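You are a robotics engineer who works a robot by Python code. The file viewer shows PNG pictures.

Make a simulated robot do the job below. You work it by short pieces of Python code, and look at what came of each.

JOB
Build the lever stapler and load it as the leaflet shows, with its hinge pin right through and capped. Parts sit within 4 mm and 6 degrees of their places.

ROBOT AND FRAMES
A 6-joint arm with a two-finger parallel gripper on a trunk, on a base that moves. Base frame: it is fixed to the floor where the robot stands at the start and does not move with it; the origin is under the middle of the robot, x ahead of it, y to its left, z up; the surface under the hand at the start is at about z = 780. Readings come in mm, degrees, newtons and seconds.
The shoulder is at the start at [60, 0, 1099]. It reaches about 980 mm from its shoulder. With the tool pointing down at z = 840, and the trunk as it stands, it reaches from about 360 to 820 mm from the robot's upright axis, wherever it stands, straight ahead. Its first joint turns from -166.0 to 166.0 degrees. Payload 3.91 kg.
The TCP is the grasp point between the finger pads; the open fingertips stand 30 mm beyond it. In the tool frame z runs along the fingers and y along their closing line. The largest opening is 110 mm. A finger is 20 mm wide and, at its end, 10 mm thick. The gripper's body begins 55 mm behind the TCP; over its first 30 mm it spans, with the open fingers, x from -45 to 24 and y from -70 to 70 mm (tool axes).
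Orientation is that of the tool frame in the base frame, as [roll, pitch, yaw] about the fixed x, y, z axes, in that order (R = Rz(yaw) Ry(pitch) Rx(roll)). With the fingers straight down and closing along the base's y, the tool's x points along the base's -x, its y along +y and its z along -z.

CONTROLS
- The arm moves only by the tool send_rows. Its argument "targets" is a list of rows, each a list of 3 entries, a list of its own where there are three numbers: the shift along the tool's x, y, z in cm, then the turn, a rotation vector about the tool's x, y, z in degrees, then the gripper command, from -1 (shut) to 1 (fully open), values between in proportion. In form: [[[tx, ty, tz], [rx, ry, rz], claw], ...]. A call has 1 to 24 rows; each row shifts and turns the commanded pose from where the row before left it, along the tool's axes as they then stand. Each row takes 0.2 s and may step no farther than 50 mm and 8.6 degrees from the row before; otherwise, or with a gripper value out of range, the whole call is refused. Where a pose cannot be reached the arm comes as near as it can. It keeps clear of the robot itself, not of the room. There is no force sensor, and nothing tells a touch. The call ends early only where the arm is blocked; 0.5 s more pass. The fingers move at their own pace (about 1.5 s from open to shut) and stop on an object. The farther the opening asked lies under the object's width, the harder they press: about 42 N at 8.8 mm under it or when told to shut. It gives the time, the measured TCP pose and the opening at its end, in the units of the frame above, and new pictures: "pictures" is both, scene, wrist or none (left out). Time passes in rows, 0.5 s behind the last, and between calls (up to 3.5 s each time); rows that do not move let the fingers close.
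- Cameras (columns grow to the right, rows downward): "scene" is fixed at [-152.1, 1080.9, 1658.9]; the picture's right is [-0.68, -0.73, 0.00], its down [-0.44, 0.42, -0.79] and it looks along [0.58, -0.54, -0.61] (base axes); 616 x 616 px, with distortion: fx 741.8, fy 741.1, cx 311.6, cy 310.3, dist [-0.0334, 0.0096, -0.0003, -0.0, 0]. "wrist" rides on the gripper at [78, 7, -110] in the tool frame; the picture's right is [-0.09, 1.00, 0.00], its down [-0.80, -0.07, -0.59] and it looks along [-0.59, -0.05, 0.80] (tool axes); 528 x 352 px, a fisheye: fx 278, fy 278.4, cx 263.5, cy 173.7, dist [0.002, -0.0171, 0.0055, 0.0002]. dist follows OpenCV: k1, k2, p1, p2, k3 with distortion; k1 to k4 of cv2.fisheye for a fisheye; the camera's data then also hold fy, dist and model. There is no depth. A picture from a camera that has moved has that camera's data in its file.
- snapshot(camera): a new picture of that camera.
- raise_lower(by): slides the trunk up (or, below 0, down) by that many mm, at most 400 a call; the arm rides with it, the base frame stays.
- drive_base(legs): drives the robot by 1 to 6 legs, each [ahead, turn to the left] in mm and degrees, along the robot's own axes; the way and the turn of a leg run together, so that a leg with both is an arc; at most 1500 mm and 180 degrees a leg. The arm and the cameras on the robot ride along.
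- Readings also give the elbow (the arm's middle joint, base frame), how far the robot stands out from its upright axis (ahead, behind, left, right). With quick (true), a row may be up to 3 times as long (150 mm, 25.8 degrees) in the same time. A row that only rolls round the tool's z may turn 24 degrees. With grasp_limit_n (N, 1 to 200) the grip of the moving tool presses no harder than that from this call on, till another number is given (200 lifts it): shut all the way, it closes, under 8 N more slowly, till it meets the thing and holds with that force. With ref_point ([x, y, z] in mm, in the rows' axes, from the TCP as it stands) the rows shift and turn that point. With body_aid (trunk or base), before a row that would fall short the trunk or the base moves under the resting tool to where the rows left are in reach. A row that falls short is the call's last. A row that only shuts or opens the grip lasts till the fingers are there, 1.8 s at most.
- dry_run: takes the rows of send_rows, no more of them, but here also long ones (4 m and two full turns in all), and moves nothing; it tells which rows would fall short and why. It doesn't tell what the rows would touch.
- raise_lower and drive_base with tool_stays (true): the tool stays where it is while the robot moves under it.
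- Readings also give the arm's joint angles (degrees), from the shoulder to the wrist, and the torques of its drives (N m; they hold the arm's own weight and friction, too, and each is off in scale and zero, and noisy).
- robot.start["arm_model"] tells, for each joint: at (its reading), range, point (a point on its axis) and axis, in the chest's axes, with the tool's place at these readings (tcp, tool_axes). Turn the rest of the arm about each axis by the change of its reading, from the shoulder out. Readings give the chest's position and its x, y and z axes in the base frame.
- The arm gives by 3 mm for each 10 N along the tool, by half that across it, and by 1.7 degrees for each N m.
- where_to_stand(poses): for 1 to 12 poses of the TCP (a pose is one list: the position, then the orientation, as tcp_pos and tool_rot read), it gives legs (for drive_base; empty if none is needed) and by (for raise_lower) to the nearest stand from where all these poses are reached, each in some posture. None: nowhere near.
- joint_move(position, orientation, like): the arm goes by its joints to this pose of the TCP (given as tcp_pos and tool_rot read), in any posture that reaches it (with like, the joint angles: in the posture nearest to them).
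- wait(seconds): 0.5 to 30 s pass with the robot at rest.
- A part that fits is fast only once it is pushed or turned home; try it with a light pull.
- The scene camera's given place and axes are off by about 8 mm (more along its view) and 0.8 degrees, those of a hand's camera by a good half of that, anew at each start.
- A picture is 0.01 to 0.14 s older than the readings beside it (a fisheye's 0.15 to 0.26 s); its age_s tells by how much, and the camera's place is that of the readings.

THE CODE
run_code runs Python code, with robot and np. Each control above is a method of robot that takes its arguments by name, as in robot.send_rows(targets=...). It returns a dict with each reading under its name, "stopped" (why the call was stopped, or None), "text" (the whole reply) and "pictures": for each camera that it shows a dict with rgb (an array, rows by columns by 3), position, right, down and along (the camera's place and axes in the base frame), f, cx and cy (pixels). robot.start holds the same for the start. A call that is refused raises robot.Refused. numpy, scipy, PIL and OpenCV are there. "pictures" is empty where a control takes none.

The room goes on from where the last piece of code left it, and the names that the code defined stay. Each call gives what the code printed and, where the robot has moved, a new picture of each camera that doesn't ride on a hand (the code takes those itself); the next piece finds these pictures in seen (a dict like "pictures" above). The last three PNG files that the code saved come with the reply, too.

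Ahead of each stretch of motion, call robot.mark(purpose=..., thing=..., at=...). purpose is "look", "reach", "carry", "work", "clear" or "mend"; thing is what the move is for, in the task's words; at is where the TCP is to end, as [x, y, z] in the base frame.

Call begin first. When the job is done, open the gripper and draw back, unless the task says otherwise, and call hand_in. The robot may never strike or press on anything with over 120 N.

Request:
begin()

```text
The code runs in /workdir/runs/start0.
t: 0.0
tcp_pos: [499.3, -23.1, 1092.3]
tool_rot: [-180.0, -0.1, 180.0]
gripper_width: 109.9
joint angles: [3.0, 11.5, 0.0, 114.3, 0.0, 54.2, -3.0]
joint torques: [0.69, -13.82, -2.63, -8.12, -0.13, 0.26, 0.1]
elbow: [176.1, -6.4, 1482.0]
trunk travel left (down, up): [-524.0, 86.0]
robot x, y, heading: [-1.1, -1.7, -0.0]
stands out: [545.0, 260.0, 263.0, 263.0]
chest position: [-0.2, -0.3, 1098.8]
chest axes: [[1.0, 0.0, -0.0001], [0.0, 1.0, 0.0], [0.0001, 0.0, 1.0]]
at 0 s; pictures: scene
```

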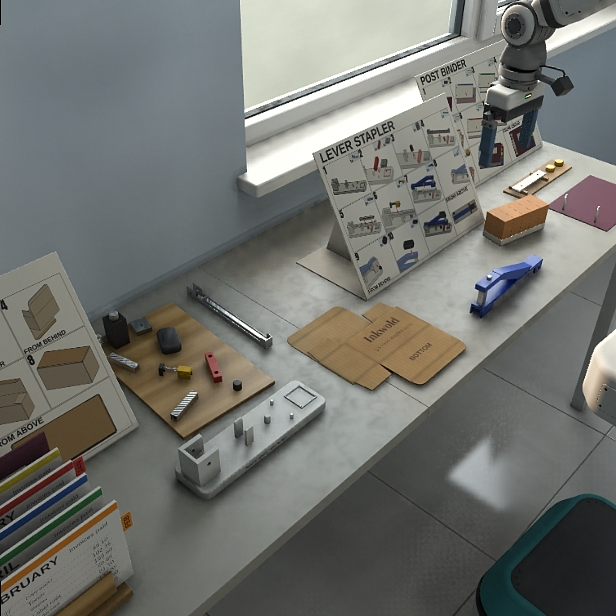

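```python
import numpy as np, cv2, json
from PIL import Image
print({k:v for k,v in robot.start.items() if k not in('pictures',)})
s=robot.snapshot(camera='scene'); w=robot.snapshot(camera='wrist')
for c in (s,w):
    for k,p in c['pictures'].items():
        print(k,{a:b for a,b in p.items() if a!='rgb'})
S0=s['pictures']['scene']; W0=w['pictures']['wrist']
Image.fromarray(W0['rgb']).resize((1056,704),Image.LANCZOS).save('w.png')
Image.fromarray(S0['rgb']).crop((300,80,500,310)).resize((1200,1380),Image.LANCZOS).save('a.png')
Image.fromarray(S0['rgb']).crop((80,260,340,510)).resize((1300,1250),Image.LANCZOS).save('b.png')
```

```text
{'stopped': None, 'text': 't: 0.0\ntcp_pos: [499.3, -23.1, 1092.3]\ntool_rot: [-180.0, -0.1, 180.0]\ngripper_width: 109.9\njoint angles: [3.0, 11.5, 0.0, 114.3, 0.0, 54.2, -3.0]\njoint torques: [0.69, -13.82, -2.63, -8.12, -0.13, 0.26, 0.1]\nelbow: [176.1, -6.4, 1482.0]\ntrunk travel left (down, up): [-524.0, 86.0]\nrobot x, y, heading: [-1.1, -1.7, -0.0]\nstands out: [545.0, 260.0, 263.0, 263.0]\nchest position: [-0.2, -0.3, 1098.8]\nchest axes: [[1.0, 0.0, -0.0001], [0.0, 1.0, 0.0], [0.0001, 0.0, 1.0]]', 't': 0.0, 'tcp_pos': [499.3, -23.1, 1092.3], 'tool_rot': [-180.0, -0.1, 180.0], 'gripper_width': 109.9, 'joint angles': [3.0, 11.5, 0.0, 114.3, 0.0, 54.2, -3.0], 'joint torques': [0.69, -13.82, -2.63, -8.12, -0.13, 0.26, 0.1], 'elbow': [176.1, -6.4, 1482.0], 'trunk travel left (down, up)': [-524.0, 86.0], 'robot x, y, heading': [-1.1, -1.7, -0.0], 'stands out': [545.0, 260.0, 263.0, 263.0], 'chest position': [-0.2, -0.3, 1098.8], 'chest axes': [[1.0, 0.0, -0.0001], [0.0, 1.0, 0.0], [0.0001, 0.0, 1.0]], 'arm_model': {'at': [2.98, 11.55, 0.0, 114.3, 0.0, 54.15, -2.98], 'range': [[-164.0, 164.0], [-84.0, 118.0], [0.0, 0.0], [2.0, 147.0], [-164.0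, 164.0], [-115.0, 115.0], [-172.0, 172.0]], 'point': [[59.9, 0.0, -159.8], [59.9, 0.0, 0.2], [83.9, -1.3, 117.7], [176.8, -6.1, 384.5], [294.7, -12.3, 345.8], [498.4, -22.9, 198.5], [498.4, -22.9, 128.5]], 'axis': [[0.0001, 0.0, -1.0], [0.052, 0.9986, 0.0], [0.0, 0.0, 0.0], [0.052, 0.9986, 0.0], [0.8095, -0.0421, -0.5855], [0.052, 0.9986, 0.0], [0.0001, 0.0, -1.0]], 'slides': [False, False, False, False, False, False, False], 'tcp': [498.4, -22.9, -6.5], 'tool_axes': [[-1.0, 0.0, -0.0001], [0.0, 1.0, 0.0], [0.0001, 0.0, -1.0]]}}
scene {'position': array([-152.1, 1080.9, 1658.9]), 'right': array([-0.6847, -0.7288,  0.    ]), 'down': array([-0.4431,  0.4163, -0.794 ]), 'along': array([ 0.5787, -0.5436, -0.608 ]), 'f': 741.8, 'cx': 311.6, 'cy': 310.3, 'fy': 741.1, 'dist': array([-0.0334,  0.0096, -0.0003, -0.    ,  0.    ]), 'model': 'radial', 'age_s': 0.129}
wrist {'position': array([ 421.7,  -15.9, 1202.6]), 'right': array([ 0.0863,  0.9962, -0.001 ]), 'down': array([ 0.8014, -0.0689,  0.5942]), 'along': array([ 0.5919, -0.0521, -0.8043]), 'f': 278.0, 'cx': 263.5, 'cy': 173.7, 'fy': 278.4, 'dist': array([ 0.002 , -0.0171,  0.0055,  0.0002]), 'model': 'fisheye', 'age_s': 0.228}
at 0 s; pictures: w.png, a.png, b.png
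```

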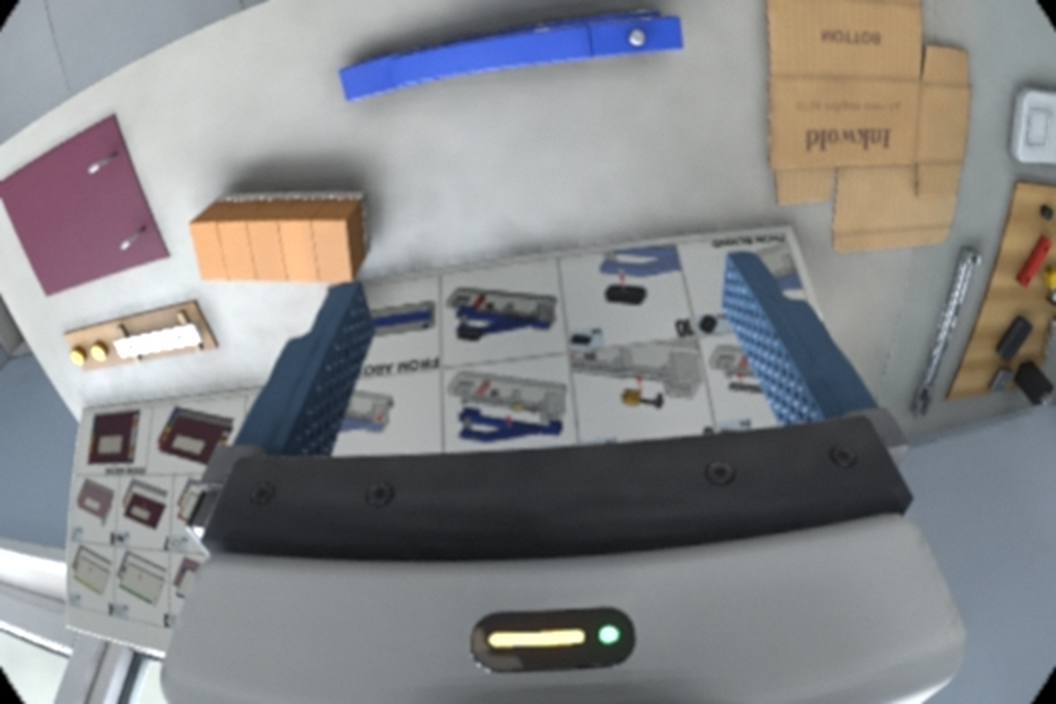

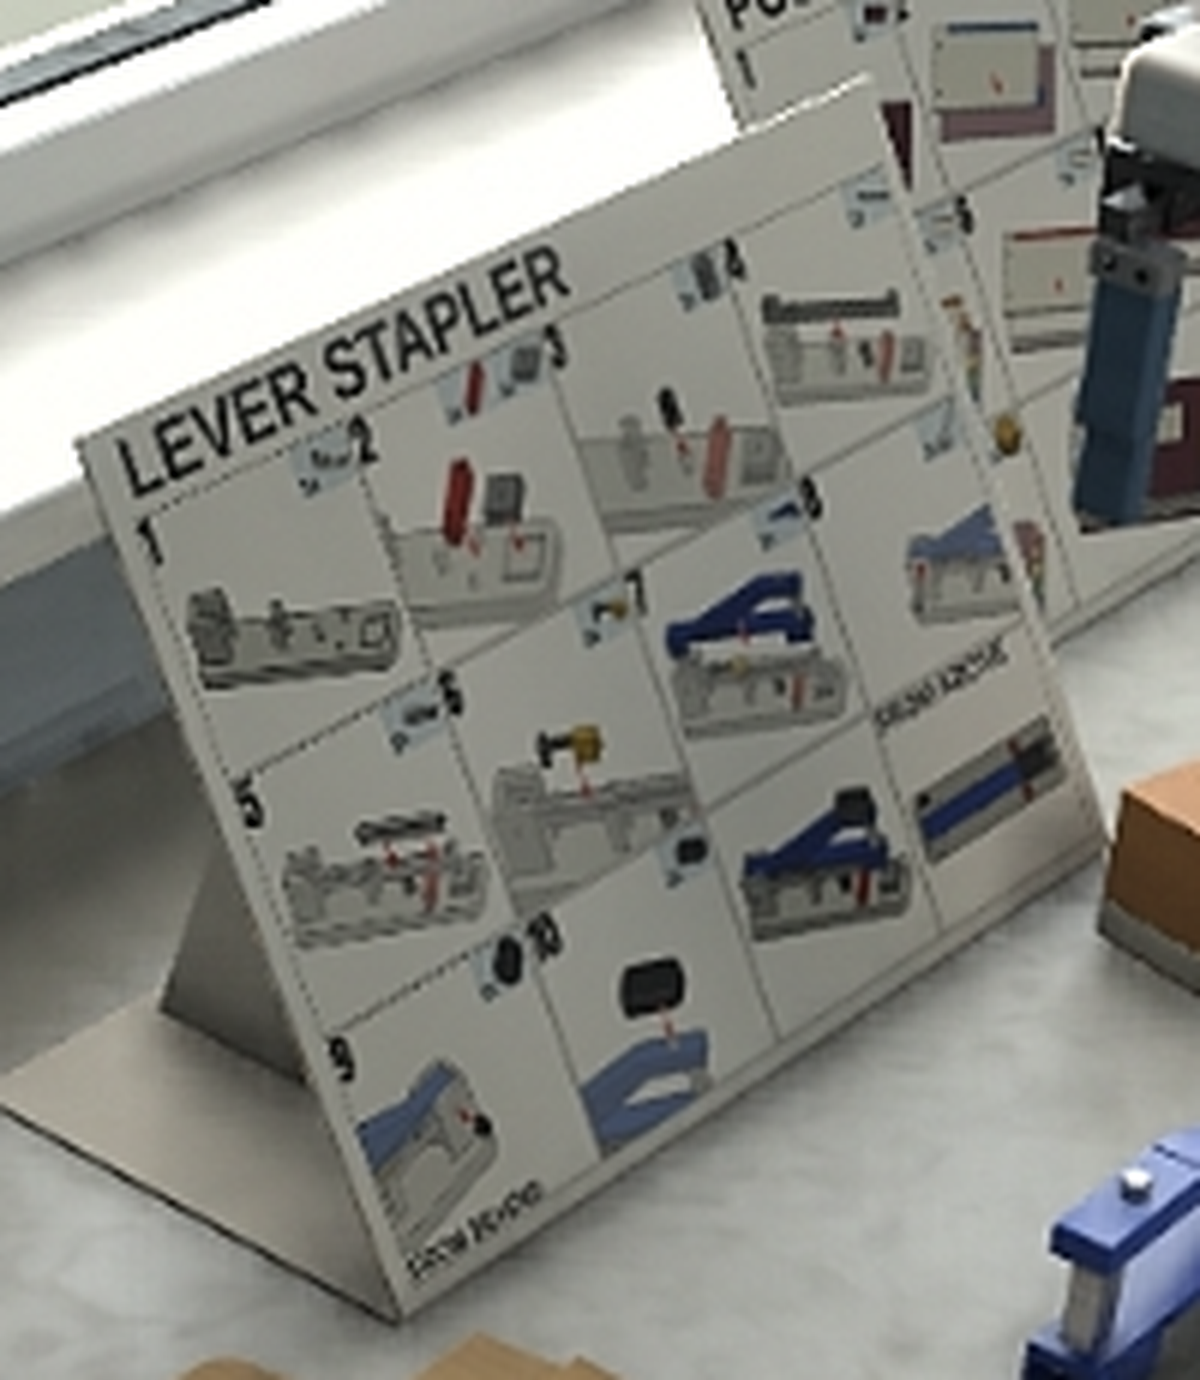

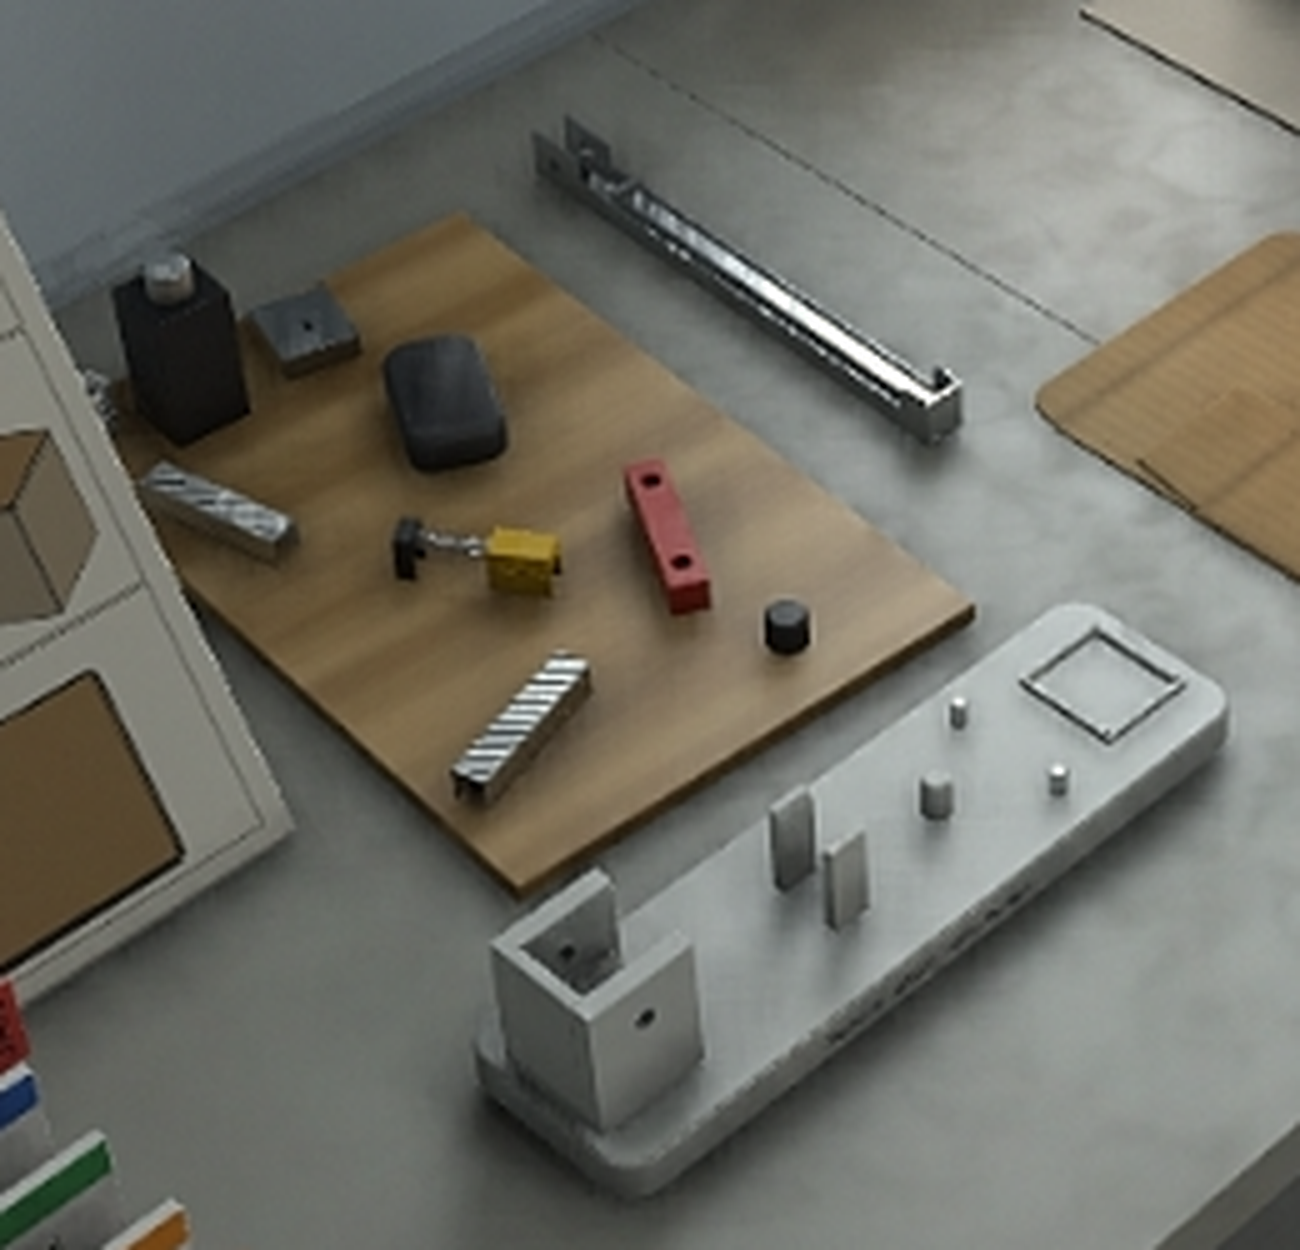

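```python
from scipy.spatial.transform import Rotation as Rot
def camR(p): 
    return np.array([p['right'],p['down'],p['along']]).T
def rays(p,uv):
    uv=np.asarray(uv,float).reshape(-1,1,2)
    K=np.array([[p['f'],0,p['cx']],[0,p['fy'],p['cy']],[0,0,1]])
    if p['model']=='fisheye':
        x=(uv[:,0,0]-p['cx'])/p['f']; y=(uv[:,0,1]-p['cy'])/p['fy']
        td=np.hypot(x,y); k=p['dist']; t=td.copy()
        for i in range(20):
            f=t*(1+k[0]*t**2+k[1]*t**4+k[2]*t**6+k[3]*t**8)-td
            df=1+3*k[0]*t**2+5*k[1]*t**4+7*k[2]*t**6+9*k[3]*t**8
            t-=f/df
        s=np.sin(t)/np.maximum(td,1e-9)
        d=np.stack([x*s,y*s,np.cos(t)],1)
    else:
        n=cv2.undistortPoints(uv,K,np.array(p['dist'])).reshape(-1,2)
        d=np.c_[n,np.ones(len(n))]; d/=np.linalg.norm(d,axis=1)[:,None]
    return d@camR(p).T
def proj(p,P):
    P=np.asarray(P,float).reshape(-1,3); c=(P-p['position'])@camR(p)
    k=p['dist']
    if p['model']=='fisheye':
        r=np.hypot(c[:,0],c[:,1]); t=np.arctan2(r,c[:,2])
        td=t*(1+k[0]*t**2+k[1]*t**4+k[2]*t**6+k[3]*t**8)
        s=td/np.maximum(r,1e-9)
        return np.c_[p['cx']+p['f']*c[:,0]*s,p['cy']+p['fy']*c[:,1]*s]
    x=c[:,0]/c[:,2]; y=c[:,1]/c[:,2]; r2=x*x+y*y
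    rad=1+k[0]*r2+k[1]*r2**2+k[4]*r2**3
    xd=x*rad+2*k[2]*x*y+k[3]*(r2+2*x*x); yd=y*rad+k[2]*(r2+2*y*y)+2*k[3]*x*y
    return np.c_[p['cx']+p['f']*xd,p['cy']+p['fy']*yd]
def onz(p,uv,z):
    d=rays(p,uv); t=(z-p['position'][2])/d[:,2]
    return p['position']+d*t[:,None]
def avgsnap(cam,n=8):
    ims=[]
    for i in range(n):
        p=robot.snapshot(camera=cam)['pictures'][cam]; ims.append(p['rgb'].astype(float))
    p=dict(p); p['rgb']=np.clip(np.mean(ims,0),0,255).round().astype(np.uint8); return p
def crop(p,box,sc,name,gam=1.0,grid=0):
    im=p['rgb'] if isinstance(p,dict) else p
    x0,y0,x1,y1=box
    a=im[y0:y1,x0:x1].astype(float)/255
    a=(a**gam*255).astype(np.uint8)
    a=cv2.resize(a,None,fx=sc,fy=sc,interpolation=cv2.INTER_CUBIC)
    if grid:
        for x in range((x0//grid+1)*grid,x1,grid):
            X=int((x-x0+.5)*sc); cv2.line(a,(X,0),(X,8),(255,255,0),1); cv2.putText(a,str(x),(X-12,20),0,.4,(255,255,0),1)
        for y in range((y0//grid+1)*grid,y1,grid):
            Y=int((y-y0+.5)*sc); cv2.line(a,(0,Y),(8,Y),(255,255,0),1); cv2.putText(a,str(y),(10,Y+4),0,.4,(255,255,0),1)
    Image.fromarray(a).save(name); return a
np.set_printoptions(precision=2,suppress=True,linewidth=160)
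S0=avgsnap('scene',12); W0=avgsnap('wrist',8)
pts={'base rear near':(207,499),'base front near':(326,408),'base front far':(296,383),'board c1':(184,439),'board c2':(275,383),'board c3':(172,304),'mag front':(268,347),'mag rear':(188,295),'lever a':(478,318),'lever b':(542,267),'leaf L':(366,300),'leaf R':(484,222),'tableedge':(240,575),'tableedge2':(610,255),'pinholder':(117,345),'box leaflet':(138,426),'sponge':(500,243)}
for k,v in pts.items(): print(k,onz(S0,v,780)[0])
crop(S0,(440,180,580,330),8,'a.png',.8,10)
crop(S0,(90,270,290,430),6,'b.png',.7,10)
```

```text
base rear near [457.51 718.61 780.  ]
base front near [473.02 460.84 780.  ]
base front far [552.15 456.36 780.  ]
board c1 [577.71 673.92 780.  ]
board c2 [576.99 482.82 780.  ]
board c3 [887.92 481.82 780.  ]
mag front [658.47 429.01 780.  ]
mag rear [890.88 441.11 780.  ]
lever a [447.21  78.29 780.  ]
lever b [ 460.42 -163.66  780.  ]
leaf L [635.04 193.35 780.  ]
leaf R [ 656.44 -225.87  780.  ]
tableedge [326.33 762.47 780.  ]
tableedge2 [ 384.74 -312.5   780.  ]
pinholder [853.   628.14 780.  ]
box leaflet [652.01 711.96 780.  ]
sponge [ 577.47 -177.4   780.  ]
at 0 s; pictures: a.png, b.png
```

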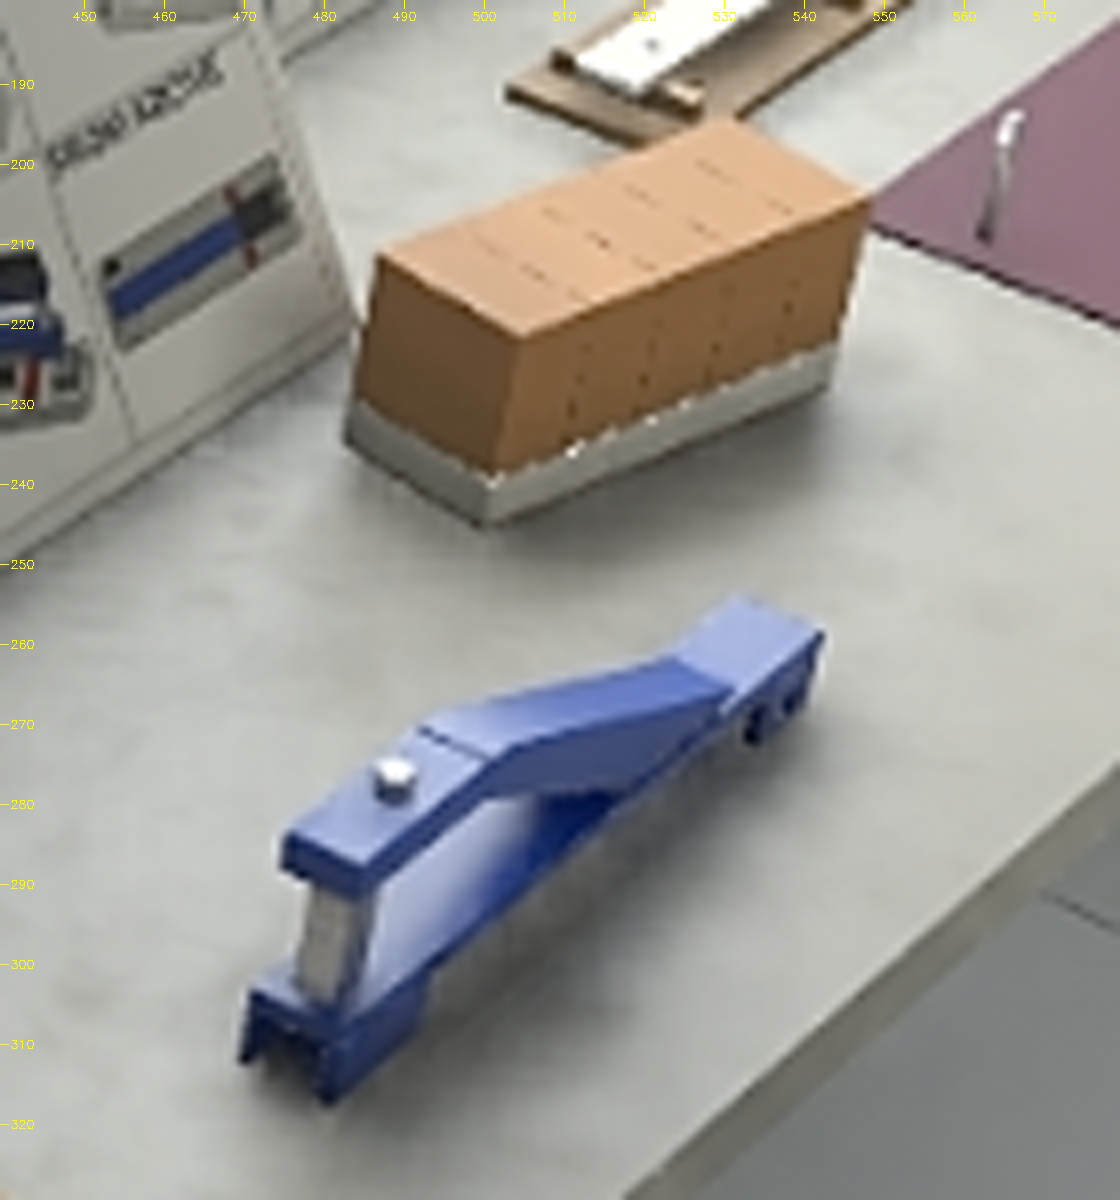

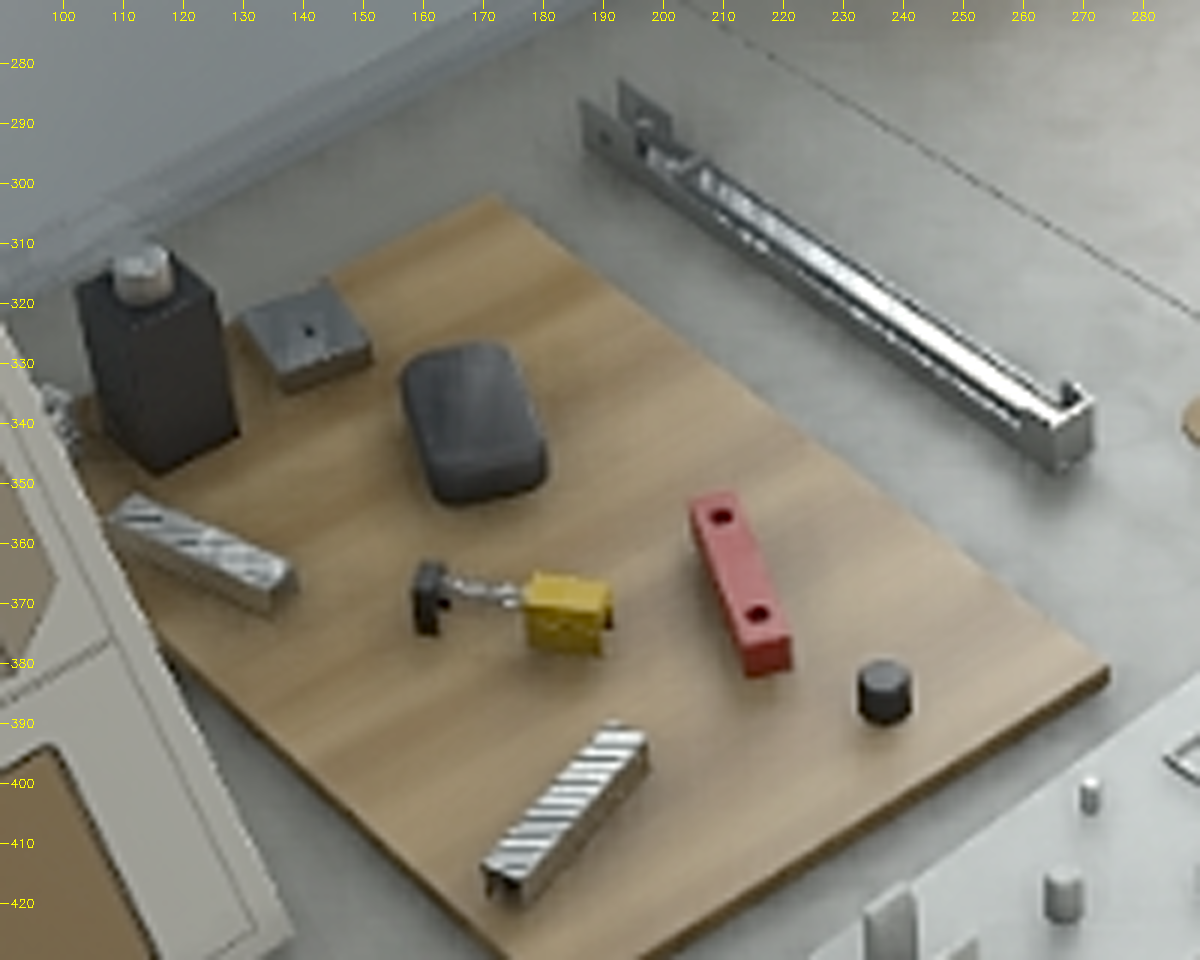

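```python
from scipy.optimize import least_squares
BL=onz(S0,(366.3,300),780)[0]; BR=onz(S0,(485,221.5),780)[0]
u=(BR-BL); Wd=np.linalg.norm(u); u/=Wd; n=np.array([-u[1],u[0],0])
def f(x):
    v=n*np.sin(x[0])+np.array([0,0,np.cos(x[0])])
    return (proj(S0,[BL+v*x[1],BR+v*x[1]])-np.array([[312.8,153],[444,92.3]])).ravel()
r=least_squares(f,[.4,300]); print(np.degrees(r.x[0]),r.x[1],r.fun,Wd,n)
LV=n*np.sin(r.x[0])+np.array([0,0,np.cos(r.x[0])]); LH=r.x[1]; LU=u; LBL=BL; LW=Wd
print(BL,BR,BL+LV*LH,BR+LV*LH)
def rect(p,O,U,V,w,h,sc,name=None,gam=1):
    a,b=np.meshgrid((np.arange(int(w*sc))+.5)/sc,(np.arange(int(h*sc))+.5)/sc)
    P=np.array(O)+a[...,None]*np.array(U)+b[...,None]*np.array(V)
    uv=proj(p,P.reshape(-1,3)).reshape(a.shape+(2,)).astype(np.float32)
    im=cv2.remap(p['rgb'],uv[...,0],uv[...,1],cv2.INTER_CUBIC)
    if gam!=1: im=((im/255.)**gam*255).astype(np.uint8)
    if name: Image.fromarray(im).save(name)
    return im
rect(S0,BL+LV*LH,LU,-LV,LW,LH,3.3,'a.png',.8)
def top(p,x0,x1,y0,y1,z,sc,name=None,gam=.8,step=20,marks=None):
    # picture: up=+x, left=+y
    im=rect(p,(x1,y1,z),(0,-1,0),(-1,0,0),y1-y0,x1-x0,sc,None,gam).copy()
    for x in range(int(np.ceil(x0/step))*step,int(x1),step):
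        Y=int((x1-x)*sc); cv2.line(im,(0,Y),(8,Y),(255,255,0),1); cv2.putText(im,str(x),(10,Y+4),0,.4,(255,255,0),1)
    for y in range(int(np.ceil(y0/step))*step,int(y1),step):
        X=int((y1-y)*sc); cv2.line(im,(X,0),(X,8),(255,255,0),1); cv2.putText(im,str(y),(X-12,20),0,.4,(255,255,0),1)
    if marks is not None:
        for m in marks: cv2.drawMarker(im,(int((y1-m[1])*sc),int((x1-m[0])*sc)),(0,255,0),cv2.MARKER_CROSS,9,1)
    if name: Image.fromarray(im).save(name)
    return im
_=top(S0,-100,1000,-450,950,780,1,'b.png',.8,50)
```

```text
29.06256036632899 306.76839769081204 [-0.64 -0.22  0.66  0.32] 422.8832991194357 [1.   0.05 0.  ]
[634.63 192.91 780.  ] [ 656.22 -229.42  780.  ] [ 783.45  200.52 1048.14] [ 805.04 -221.81 1048.14]
at 0 s; pictures: a.png, b.png
```

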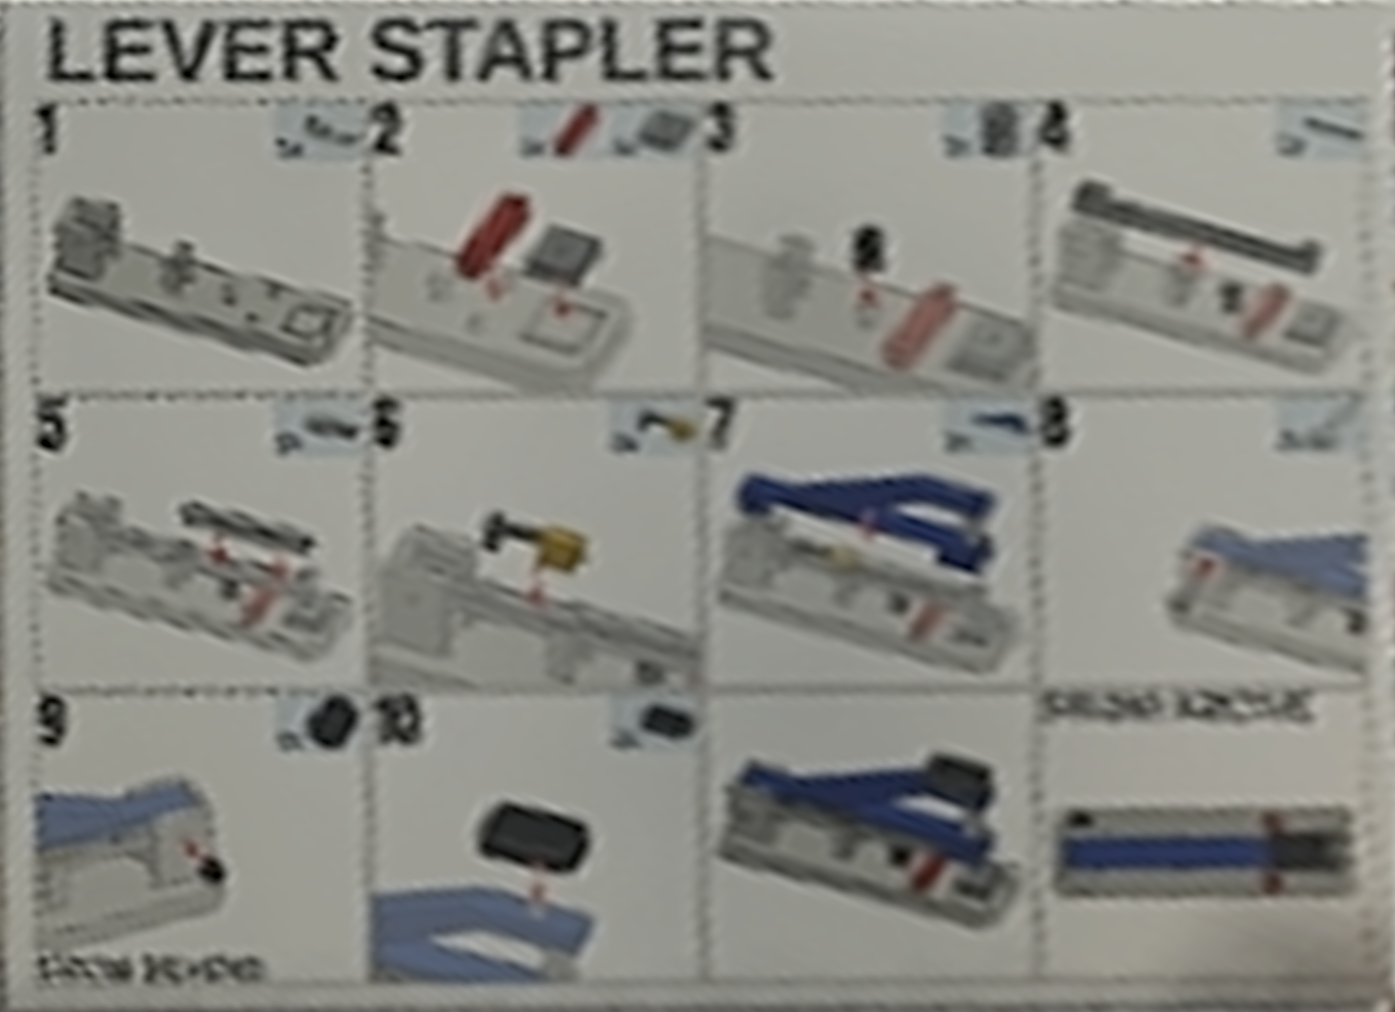

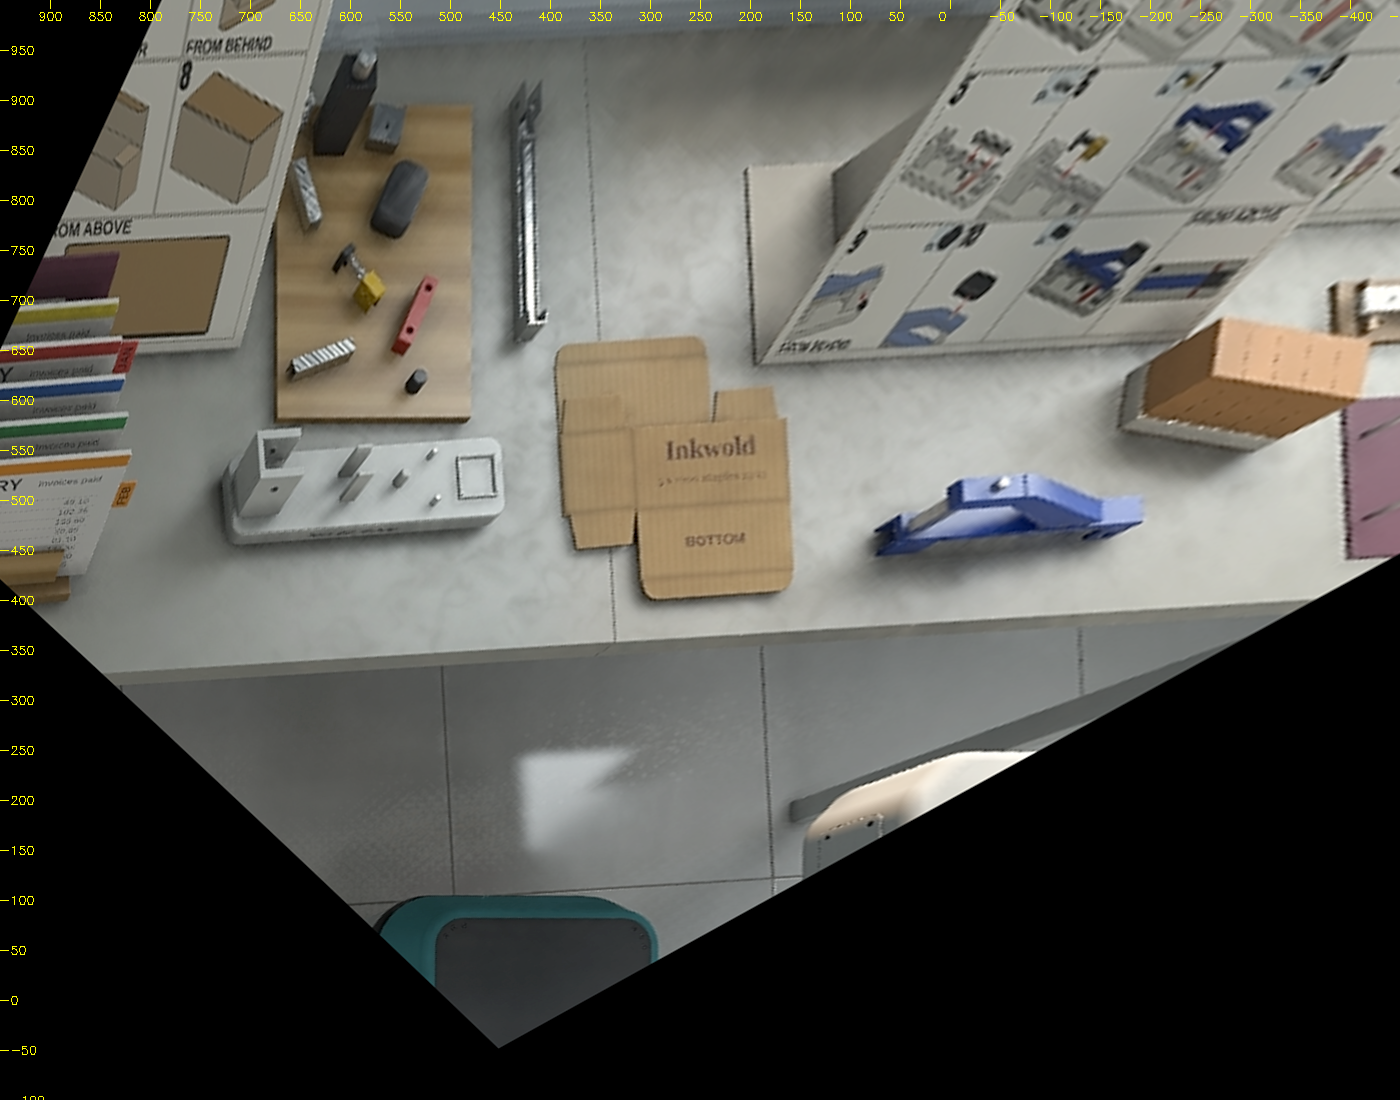

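```python
R0=np.diag([-1.,1,-1])
def Rz(a): return Rot.from_euler('z',a,degrees=True).as_matrix()
def Ry(a): return Rot.from_euler('y',a,degrees=True).as_matrix()
def Rx(a): return Rot.from_euler('x',a,degrees=True).as_matrix()
def RT(yaw=0,tilt=0,side=0): return Rz(yaw)@Ry(-tilt)@Rx(side)@R0
def eul(R): return Rot.from_matrix(R).as_euler('xyz',degrees=True)
def Rof(e): return Rot.from_euler('xyz',e,degrees=True).as_matrix()
def gcmd(w): return float(np.clip(2*w/110-1,-1,1))
ST={'p':np.array(robot.start['tcp_pos']),'R':Rof(robot.start['tool_rot']),'w':110.,'last':robot.start}
def meas(r=None):
    r=r or ST['last']; return np.array(r['tcp_pos']),Rof(r['tool_rot'])
def sync():
    ST['p'],ST['R']=meas()
def plan(wps,start=None):
    # wps: (p,R,w,step mm per row)
    p,R,w=start or (ST['p'],ST['R'],ST['w']); out=[]
    for wp in wps:
        p2=p if wp[0] is None else np.array(wp[0],float); R2=R if wp[1] is None else wp[1]; w2=w if wp[2] is None else wp[2]
        step=wp[3] if len(wp)>3 else 45
        rv=Rot.from_matrix(R.T@R2).as_rotvec(); ang=np.degrees(np.linalg.norm(rv))
        n=max(1,int(np.ceil(max(np.linalg.norm(p2-p)/step,ang/8.3)-1e-6)))
        for i in range(1,n+1):
            out.append((p+(p2-p)*i/n,R@Rot.from_rotvec(rv*i/n).as_matrix(),w2))
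        p,R,w=p2,R2,w2
    return out
def torows(poses,start=None):
    p,R=start or (ST['p'],ST['R']); rows=[]
    for p2,R2,w in poses:
        rows.append([(R.T@(p2-p)/10).tolist(),np.degrees(Rot.from_matrix(R.T@R2).as_rotvec()).tolist(),gcmd(w)]); p,R=p2,R2
    return rows
def show(r):
    p,R=meas(r)
    print('t',r['t'],'tcp',r['tcp_pos'],'rot',r['tool_rot'],'w',r['gripper_width'],'stop',r['stopped'],'| err',p-ST['p'],np.degrees(Rot.from_matrix(R@ST['R'].T).as_rotvec()))
    print('  q',r['joint angles'],'tq',r['joint torques'])
def run(poses,**kw):
    for i in range(0,len(poses),24):
        ch=poses[i:i+24]
        r=robot.send_rows(targets=torows(ch),**kw)
        ST['p'],ST['R'],ST['w']=ch[-1]; ST['last']=r; show(r)
        if r['stopped']: print(r['text']); break
    return r
def go(*wps,**kw): return run(plan(wps),**kw)
def dry(*wps):
    ps=plan([(w[0],w[1],w[2],60) for w in wps])
    if len(ps)>24:
        idx=np.unique(np.linspace(0,len(ps)-1,24).round().astype(int)); ps=[ps[i] for i in idx]
    r=robot.dry_run(targets=torows(ps)); print(r['text']); return r
CAMT=np.array([78,7,-110.])
Rl=RT(3,36)
cam=np.array([722,-15,905])+265*np.array([-.874,-.045,.486])
pl=cam-Rl@CAMT; print(pl)
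def fakecam(p,R):
    c=dict(W0); p0,Rr=meas(robot.start); M=R@Rr.T
    c['position']=p+M@(W0['position']-p0)
    for k in('right','down','along'): c[k]=M@W0[k]
    return c
c=fakecam(pl,Rl)
print(proj(c,[LBL+LU*a+LV*b for b in (10,100,190,275) for a in (10,211,413)]))
dry((pl,Rl,110))
```

```text
[618.34 -27.23 990.65]
[[442.84  -5.73]
 [263.25 -17.47]
 [ 86.42  22.14]
 [455.49  69.75]
 [270.76  67.34]
 [ 86.72  97.  ]
 [458.36 151.83]
 [277.97 162.88]
 [ 96.06 176.95]
 [452.06 224.28]
 [283.19 244.66]
 [111.63 246.52]]
would fall short: row 5 (row 5: the arm can't take that pose from this posture; short by 16.0 mm and 4.0 degrees; another posture of the arm reaches the last pose; with body_aid the robot looks for a place from which the rows are in reach)
at 0 s; pictures: scene
```

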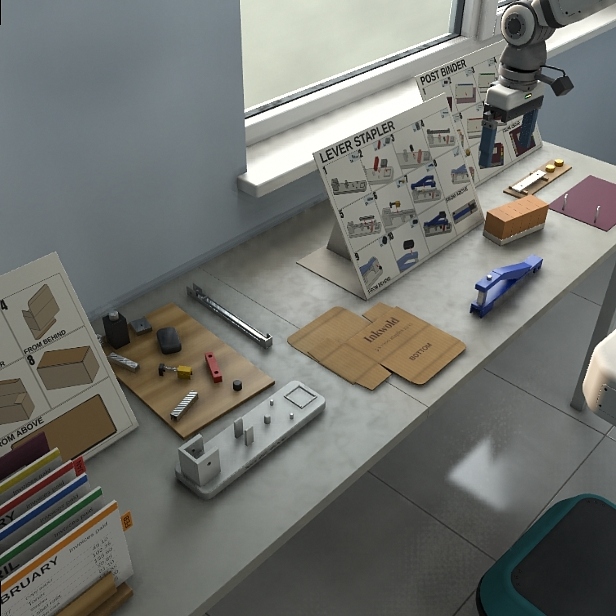

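```python
AM=robot.start['arm_model']; Q0=np.array(AM['at']); AP=np.array(AM['point']); AA=np.array(AM['axis']); QR=np.array(AM['range'])
JI=[0,1,3,4,5,6]
def chest(r=None):
    r=r or ST['last']; return np.array(r['chest position']),np.array(r['chest axes']).T
def fk(q,ch=None,pts=False):
    cp,cR=ch or chest()
    R=np.eye(3); t=np.zeros(3); P=[]
    for i in JI:
        P.append(cp+cR@(R@AP[i]+t))
        Ri=Rot.from_rotvec(AA[i]/np.linalg.norm(AA[i])*np.radians(q[i]-Q0[i])).as_matrix()
        t=t+R@(AP[i]-Ri@AP[i]); R=R@Ri
    p=cp+cR@(R@np.array(AM['tcp'])+t); Rt=cR@R@np.array(AM['tool_axes']).T
    return (p,Rt,np.array(P)) if pts else (p,Rt)
def ik(p,R,q0=None,ch=None):
    q0=np.array(ST['last']['joint angles'] if q0 is None else q0,float)
    def f(x):
        q=q0.copy(); q[JI]=x; pp,RR=fk(q,ch)
        return np.r_[pp-p,200*Rot.from_matrix(RR@R.T).as_rotvec()]
    x0=np.clip(q0[JI],QR[JI,0]+1e-3,QR[JI,1]-1e-3)
    r=least_squares(f,x0,bounds=(QR[JI,0],QR[JI,1]))
    q=q0.copy(); q[JI]=r.x; return q,np.linalg.norm(r.fun)
def ikpath(poses,q0=None,ch=None,pr=True):
    q=q0
    for p,R,w in poses:
        q,e=ik(p,R,q,ch)
        if pr: print(p,q.round(0),round(e,1))
    return q
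print(fk(Q0))
ikpath(plan([(pl,Rl,110)]))
for tilt,d,zc in((28,270,905),(25,270,900),(30,280,905)):
    Rl=RT(-2.4,tilt); e=np.radians(90-tilt-21)
    cam=np.array([722,-22,zc])+d*np.array([-np.cos(e),0,np.sin(e)]); pl=cam-Rl@CAMT
    print(pl,ik(pl,Rl)); c=fakecam(pl,Rl)
    print(proj(c,[LBL+LU*a+LV*b for b in (10,100,190,275) for a in (10,211,413)]).round().reshape(4,6))
```

```text
(array([ 498.2 ,  -23.2 , 1092.25]), array([[-1.,  0.,  0.],
       [ 0.,  1.,  0.],
       [ 0.,  0., -1.]]))
[ 523.11  -23.93 1071.97] [  3.  13.   0. 116.   1.  44.  -4.] 0.0
[ 546.92  -24.75 1051.64] [  3.  15.   0. 118.   3.  33.  -7.] 0.0
[ 570.72  -25.58 1031.31] [  4.  18.   0. 120.   6.  21. -11.] 0.0
[ 594.53  -26.4  1010.98] [  4.  21.   0. 121.  19.  10. -24.] 0.0
[618.34 -27.23 990.65] [   4.   25.    0.  121.  119.    5. -125.] 0.0
[ 638.34  -34.04 1021.63] (array([  3.51,  24.84,   0.  , 111.89,   1.99,  15.29,  -2.9 ]), np.float64(1.683815464497921e-13))
[[439. -24. 271. -23. 110.  23.]
 [463.  43. 283.  49. 108.  89.]
 [479. 124. 295. 140. 113. 166.]
 [483. 203. 304. 230. 125. 239.]]
[ 644.56  -33.9  1020.83] (array([  3.43,  26.21,   0.  , 108.71,   1.27,  20.08,  -2.13]), np.float64(3.0104685403626194e-13))
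[[438. -20. 271. -18. 111.  27.]
 [463.  46. 283.  53. 107.  93.]
 [481. 126. 295. 144. 111. 170.]
 [487. 207. 305. 236. 121. 245.]]
[ 626.55  -34.13 1024.95] (array([  3.63,  22.88,   0.  , 115.25,   2.99,  11.89,  -3.99]), np.float64(6.167016617627922e-13))
[[438. -23. 272. -21. 113.  23.]
 [459.  44. 283.  50. 112.  88.]
 [473. 124. 295. 139. 119. 163.]
 [476. 200. 304. 224. 131. 234.]]
at 0 s; pictures: none, as the robot has not moved
```

```python
Rl=RT(-2.4,26); pl=np.array([622,-24,992.])
c=fakecam(pl,Rl); print(proj(c,[LBL+LU*a+LV*b for b in (10,100,190,275) for a in (10,211,413)]).round().reshape(4,6)); print(ik(pl,Rl))
robot.mark(purpose='look',thing='leaflet',at=pl.tolist())
r=go((pl,Rl,110,35))
W1=avgsnap('wrist',10); r1=ST['last']
crop(W1,(0,0,528,352),2.5,'w.png',.8)
_=rect(W1,LBL+LV*LH,LU,-LV,LW,LH,3.5,'a.png',.8)
```

```text
[[440.   3. 265.   9. 104.  53.]
 [462.  76. 276.  88. 103. 123.]
 [475. 160. 288. 182. 110. 200.]
 [476. 239. 297. 269. 123. 271.]]
(array([  2.41,  26.35,   0.  , 114.79,   0.02,  12.86,  -0.02]), np.float64(3.771354616273833e-13))
t 1.5 tcp [622.1, -24.0, 993.5] rot [-179.9, 26.0, 177.6] w 109.9 stop None | err [0.1 0.  1.5] [-0.09  0.   -0.04]
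  q [2.4, 26.1, 0.0, 114.9, -0.1, 13.1, 0.1] tq [0.92, -18.54, -2.42, -6.98, -0.09, -0.37, 0.05]
at 2 s; pictures: scene, w.png, a.png
```

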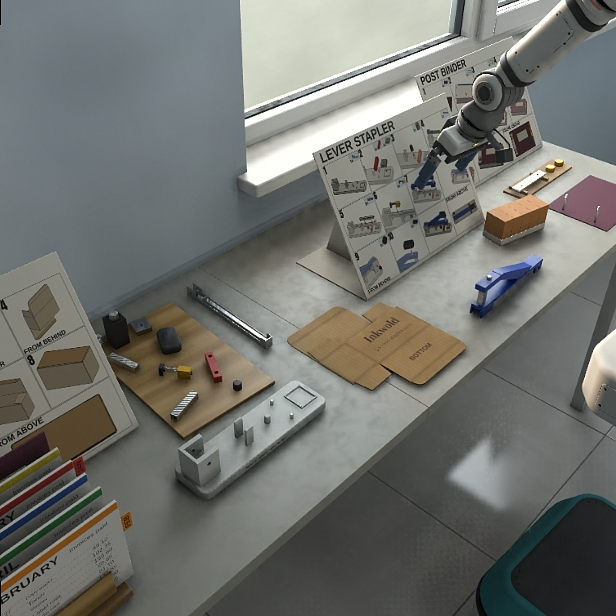

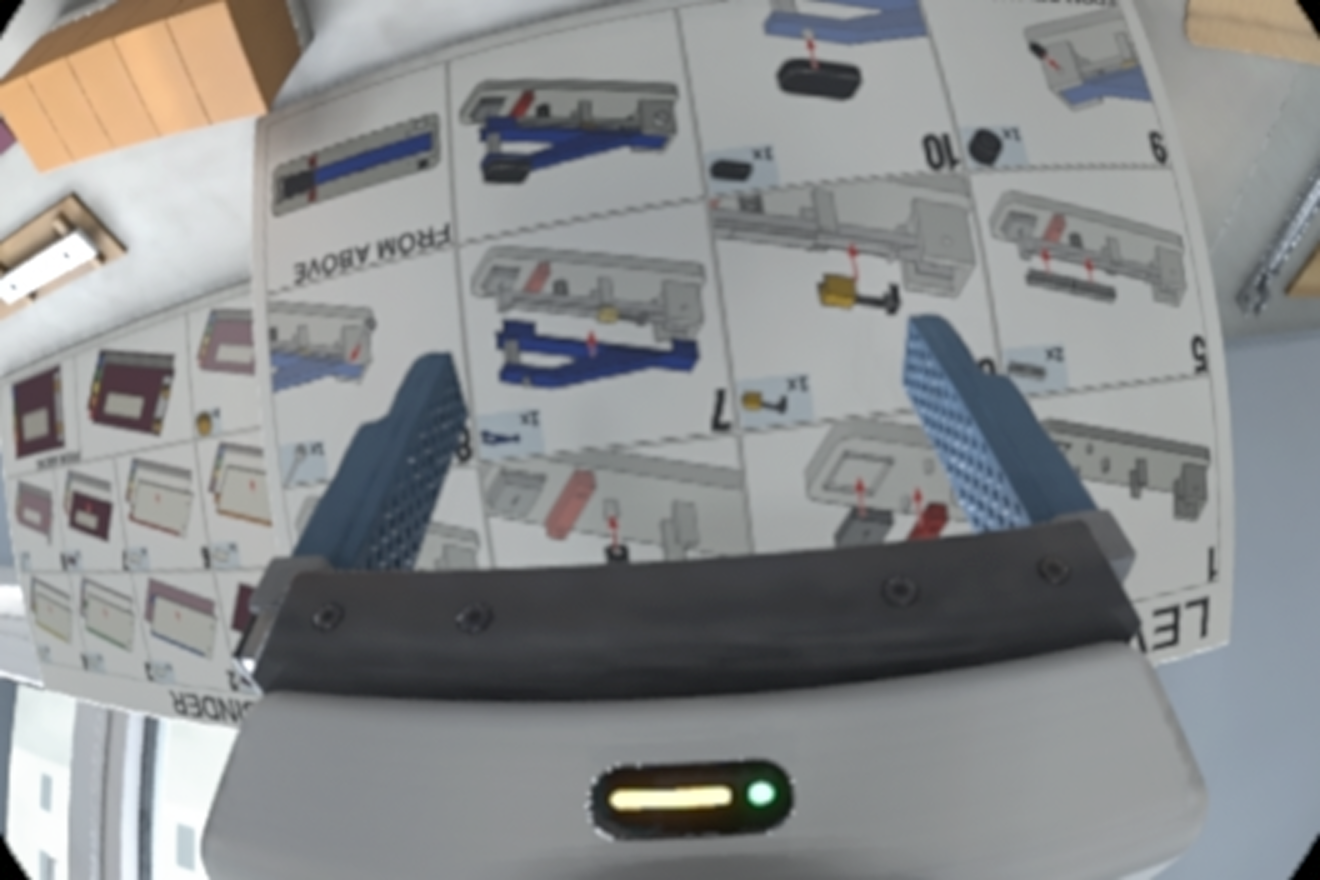

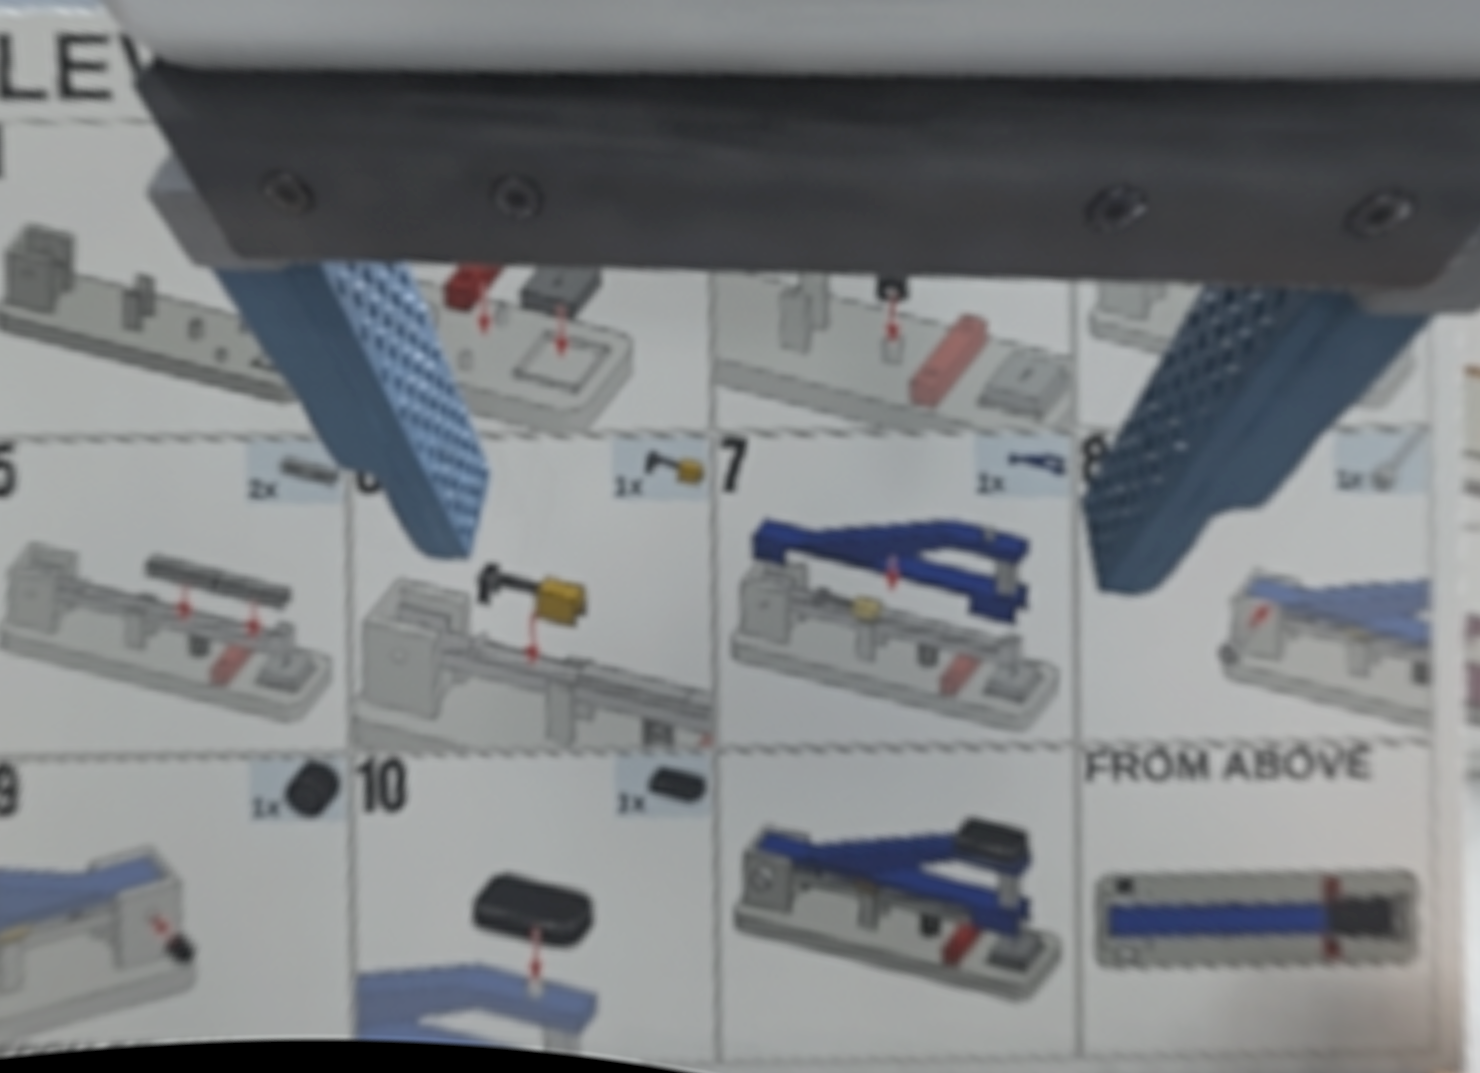

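```python
def sharp(im,s,a):
    b=cv2.GaussianBlur(im.astype(np.float32),(0,0),s); return np.clip(im+a*(im-b),0,255).astype(np.uint8)
W1s=dict(W1); W1s['rgb']=sharp(W1['rgb'],1.2,1.5)
def lp(a0,b0,w,h,sc,name): 
    im=rect(W1s,LBL+LV*(LH-b0)+LU*a0,LU,-LV,w,h,sc,None,1).astype(float); im=np.clip((im-15)*1.45,0,255).astype(np.uint8); Image.fromarray(im).save(name)
lp(-10,125,220,95,7,'a.png'); lp(200,125,215,180,7,'b.png'); lp(100,70,220,60,7,'w.png')
```

```text
at 2 s; pictures: a.png, b.png, w.png
```

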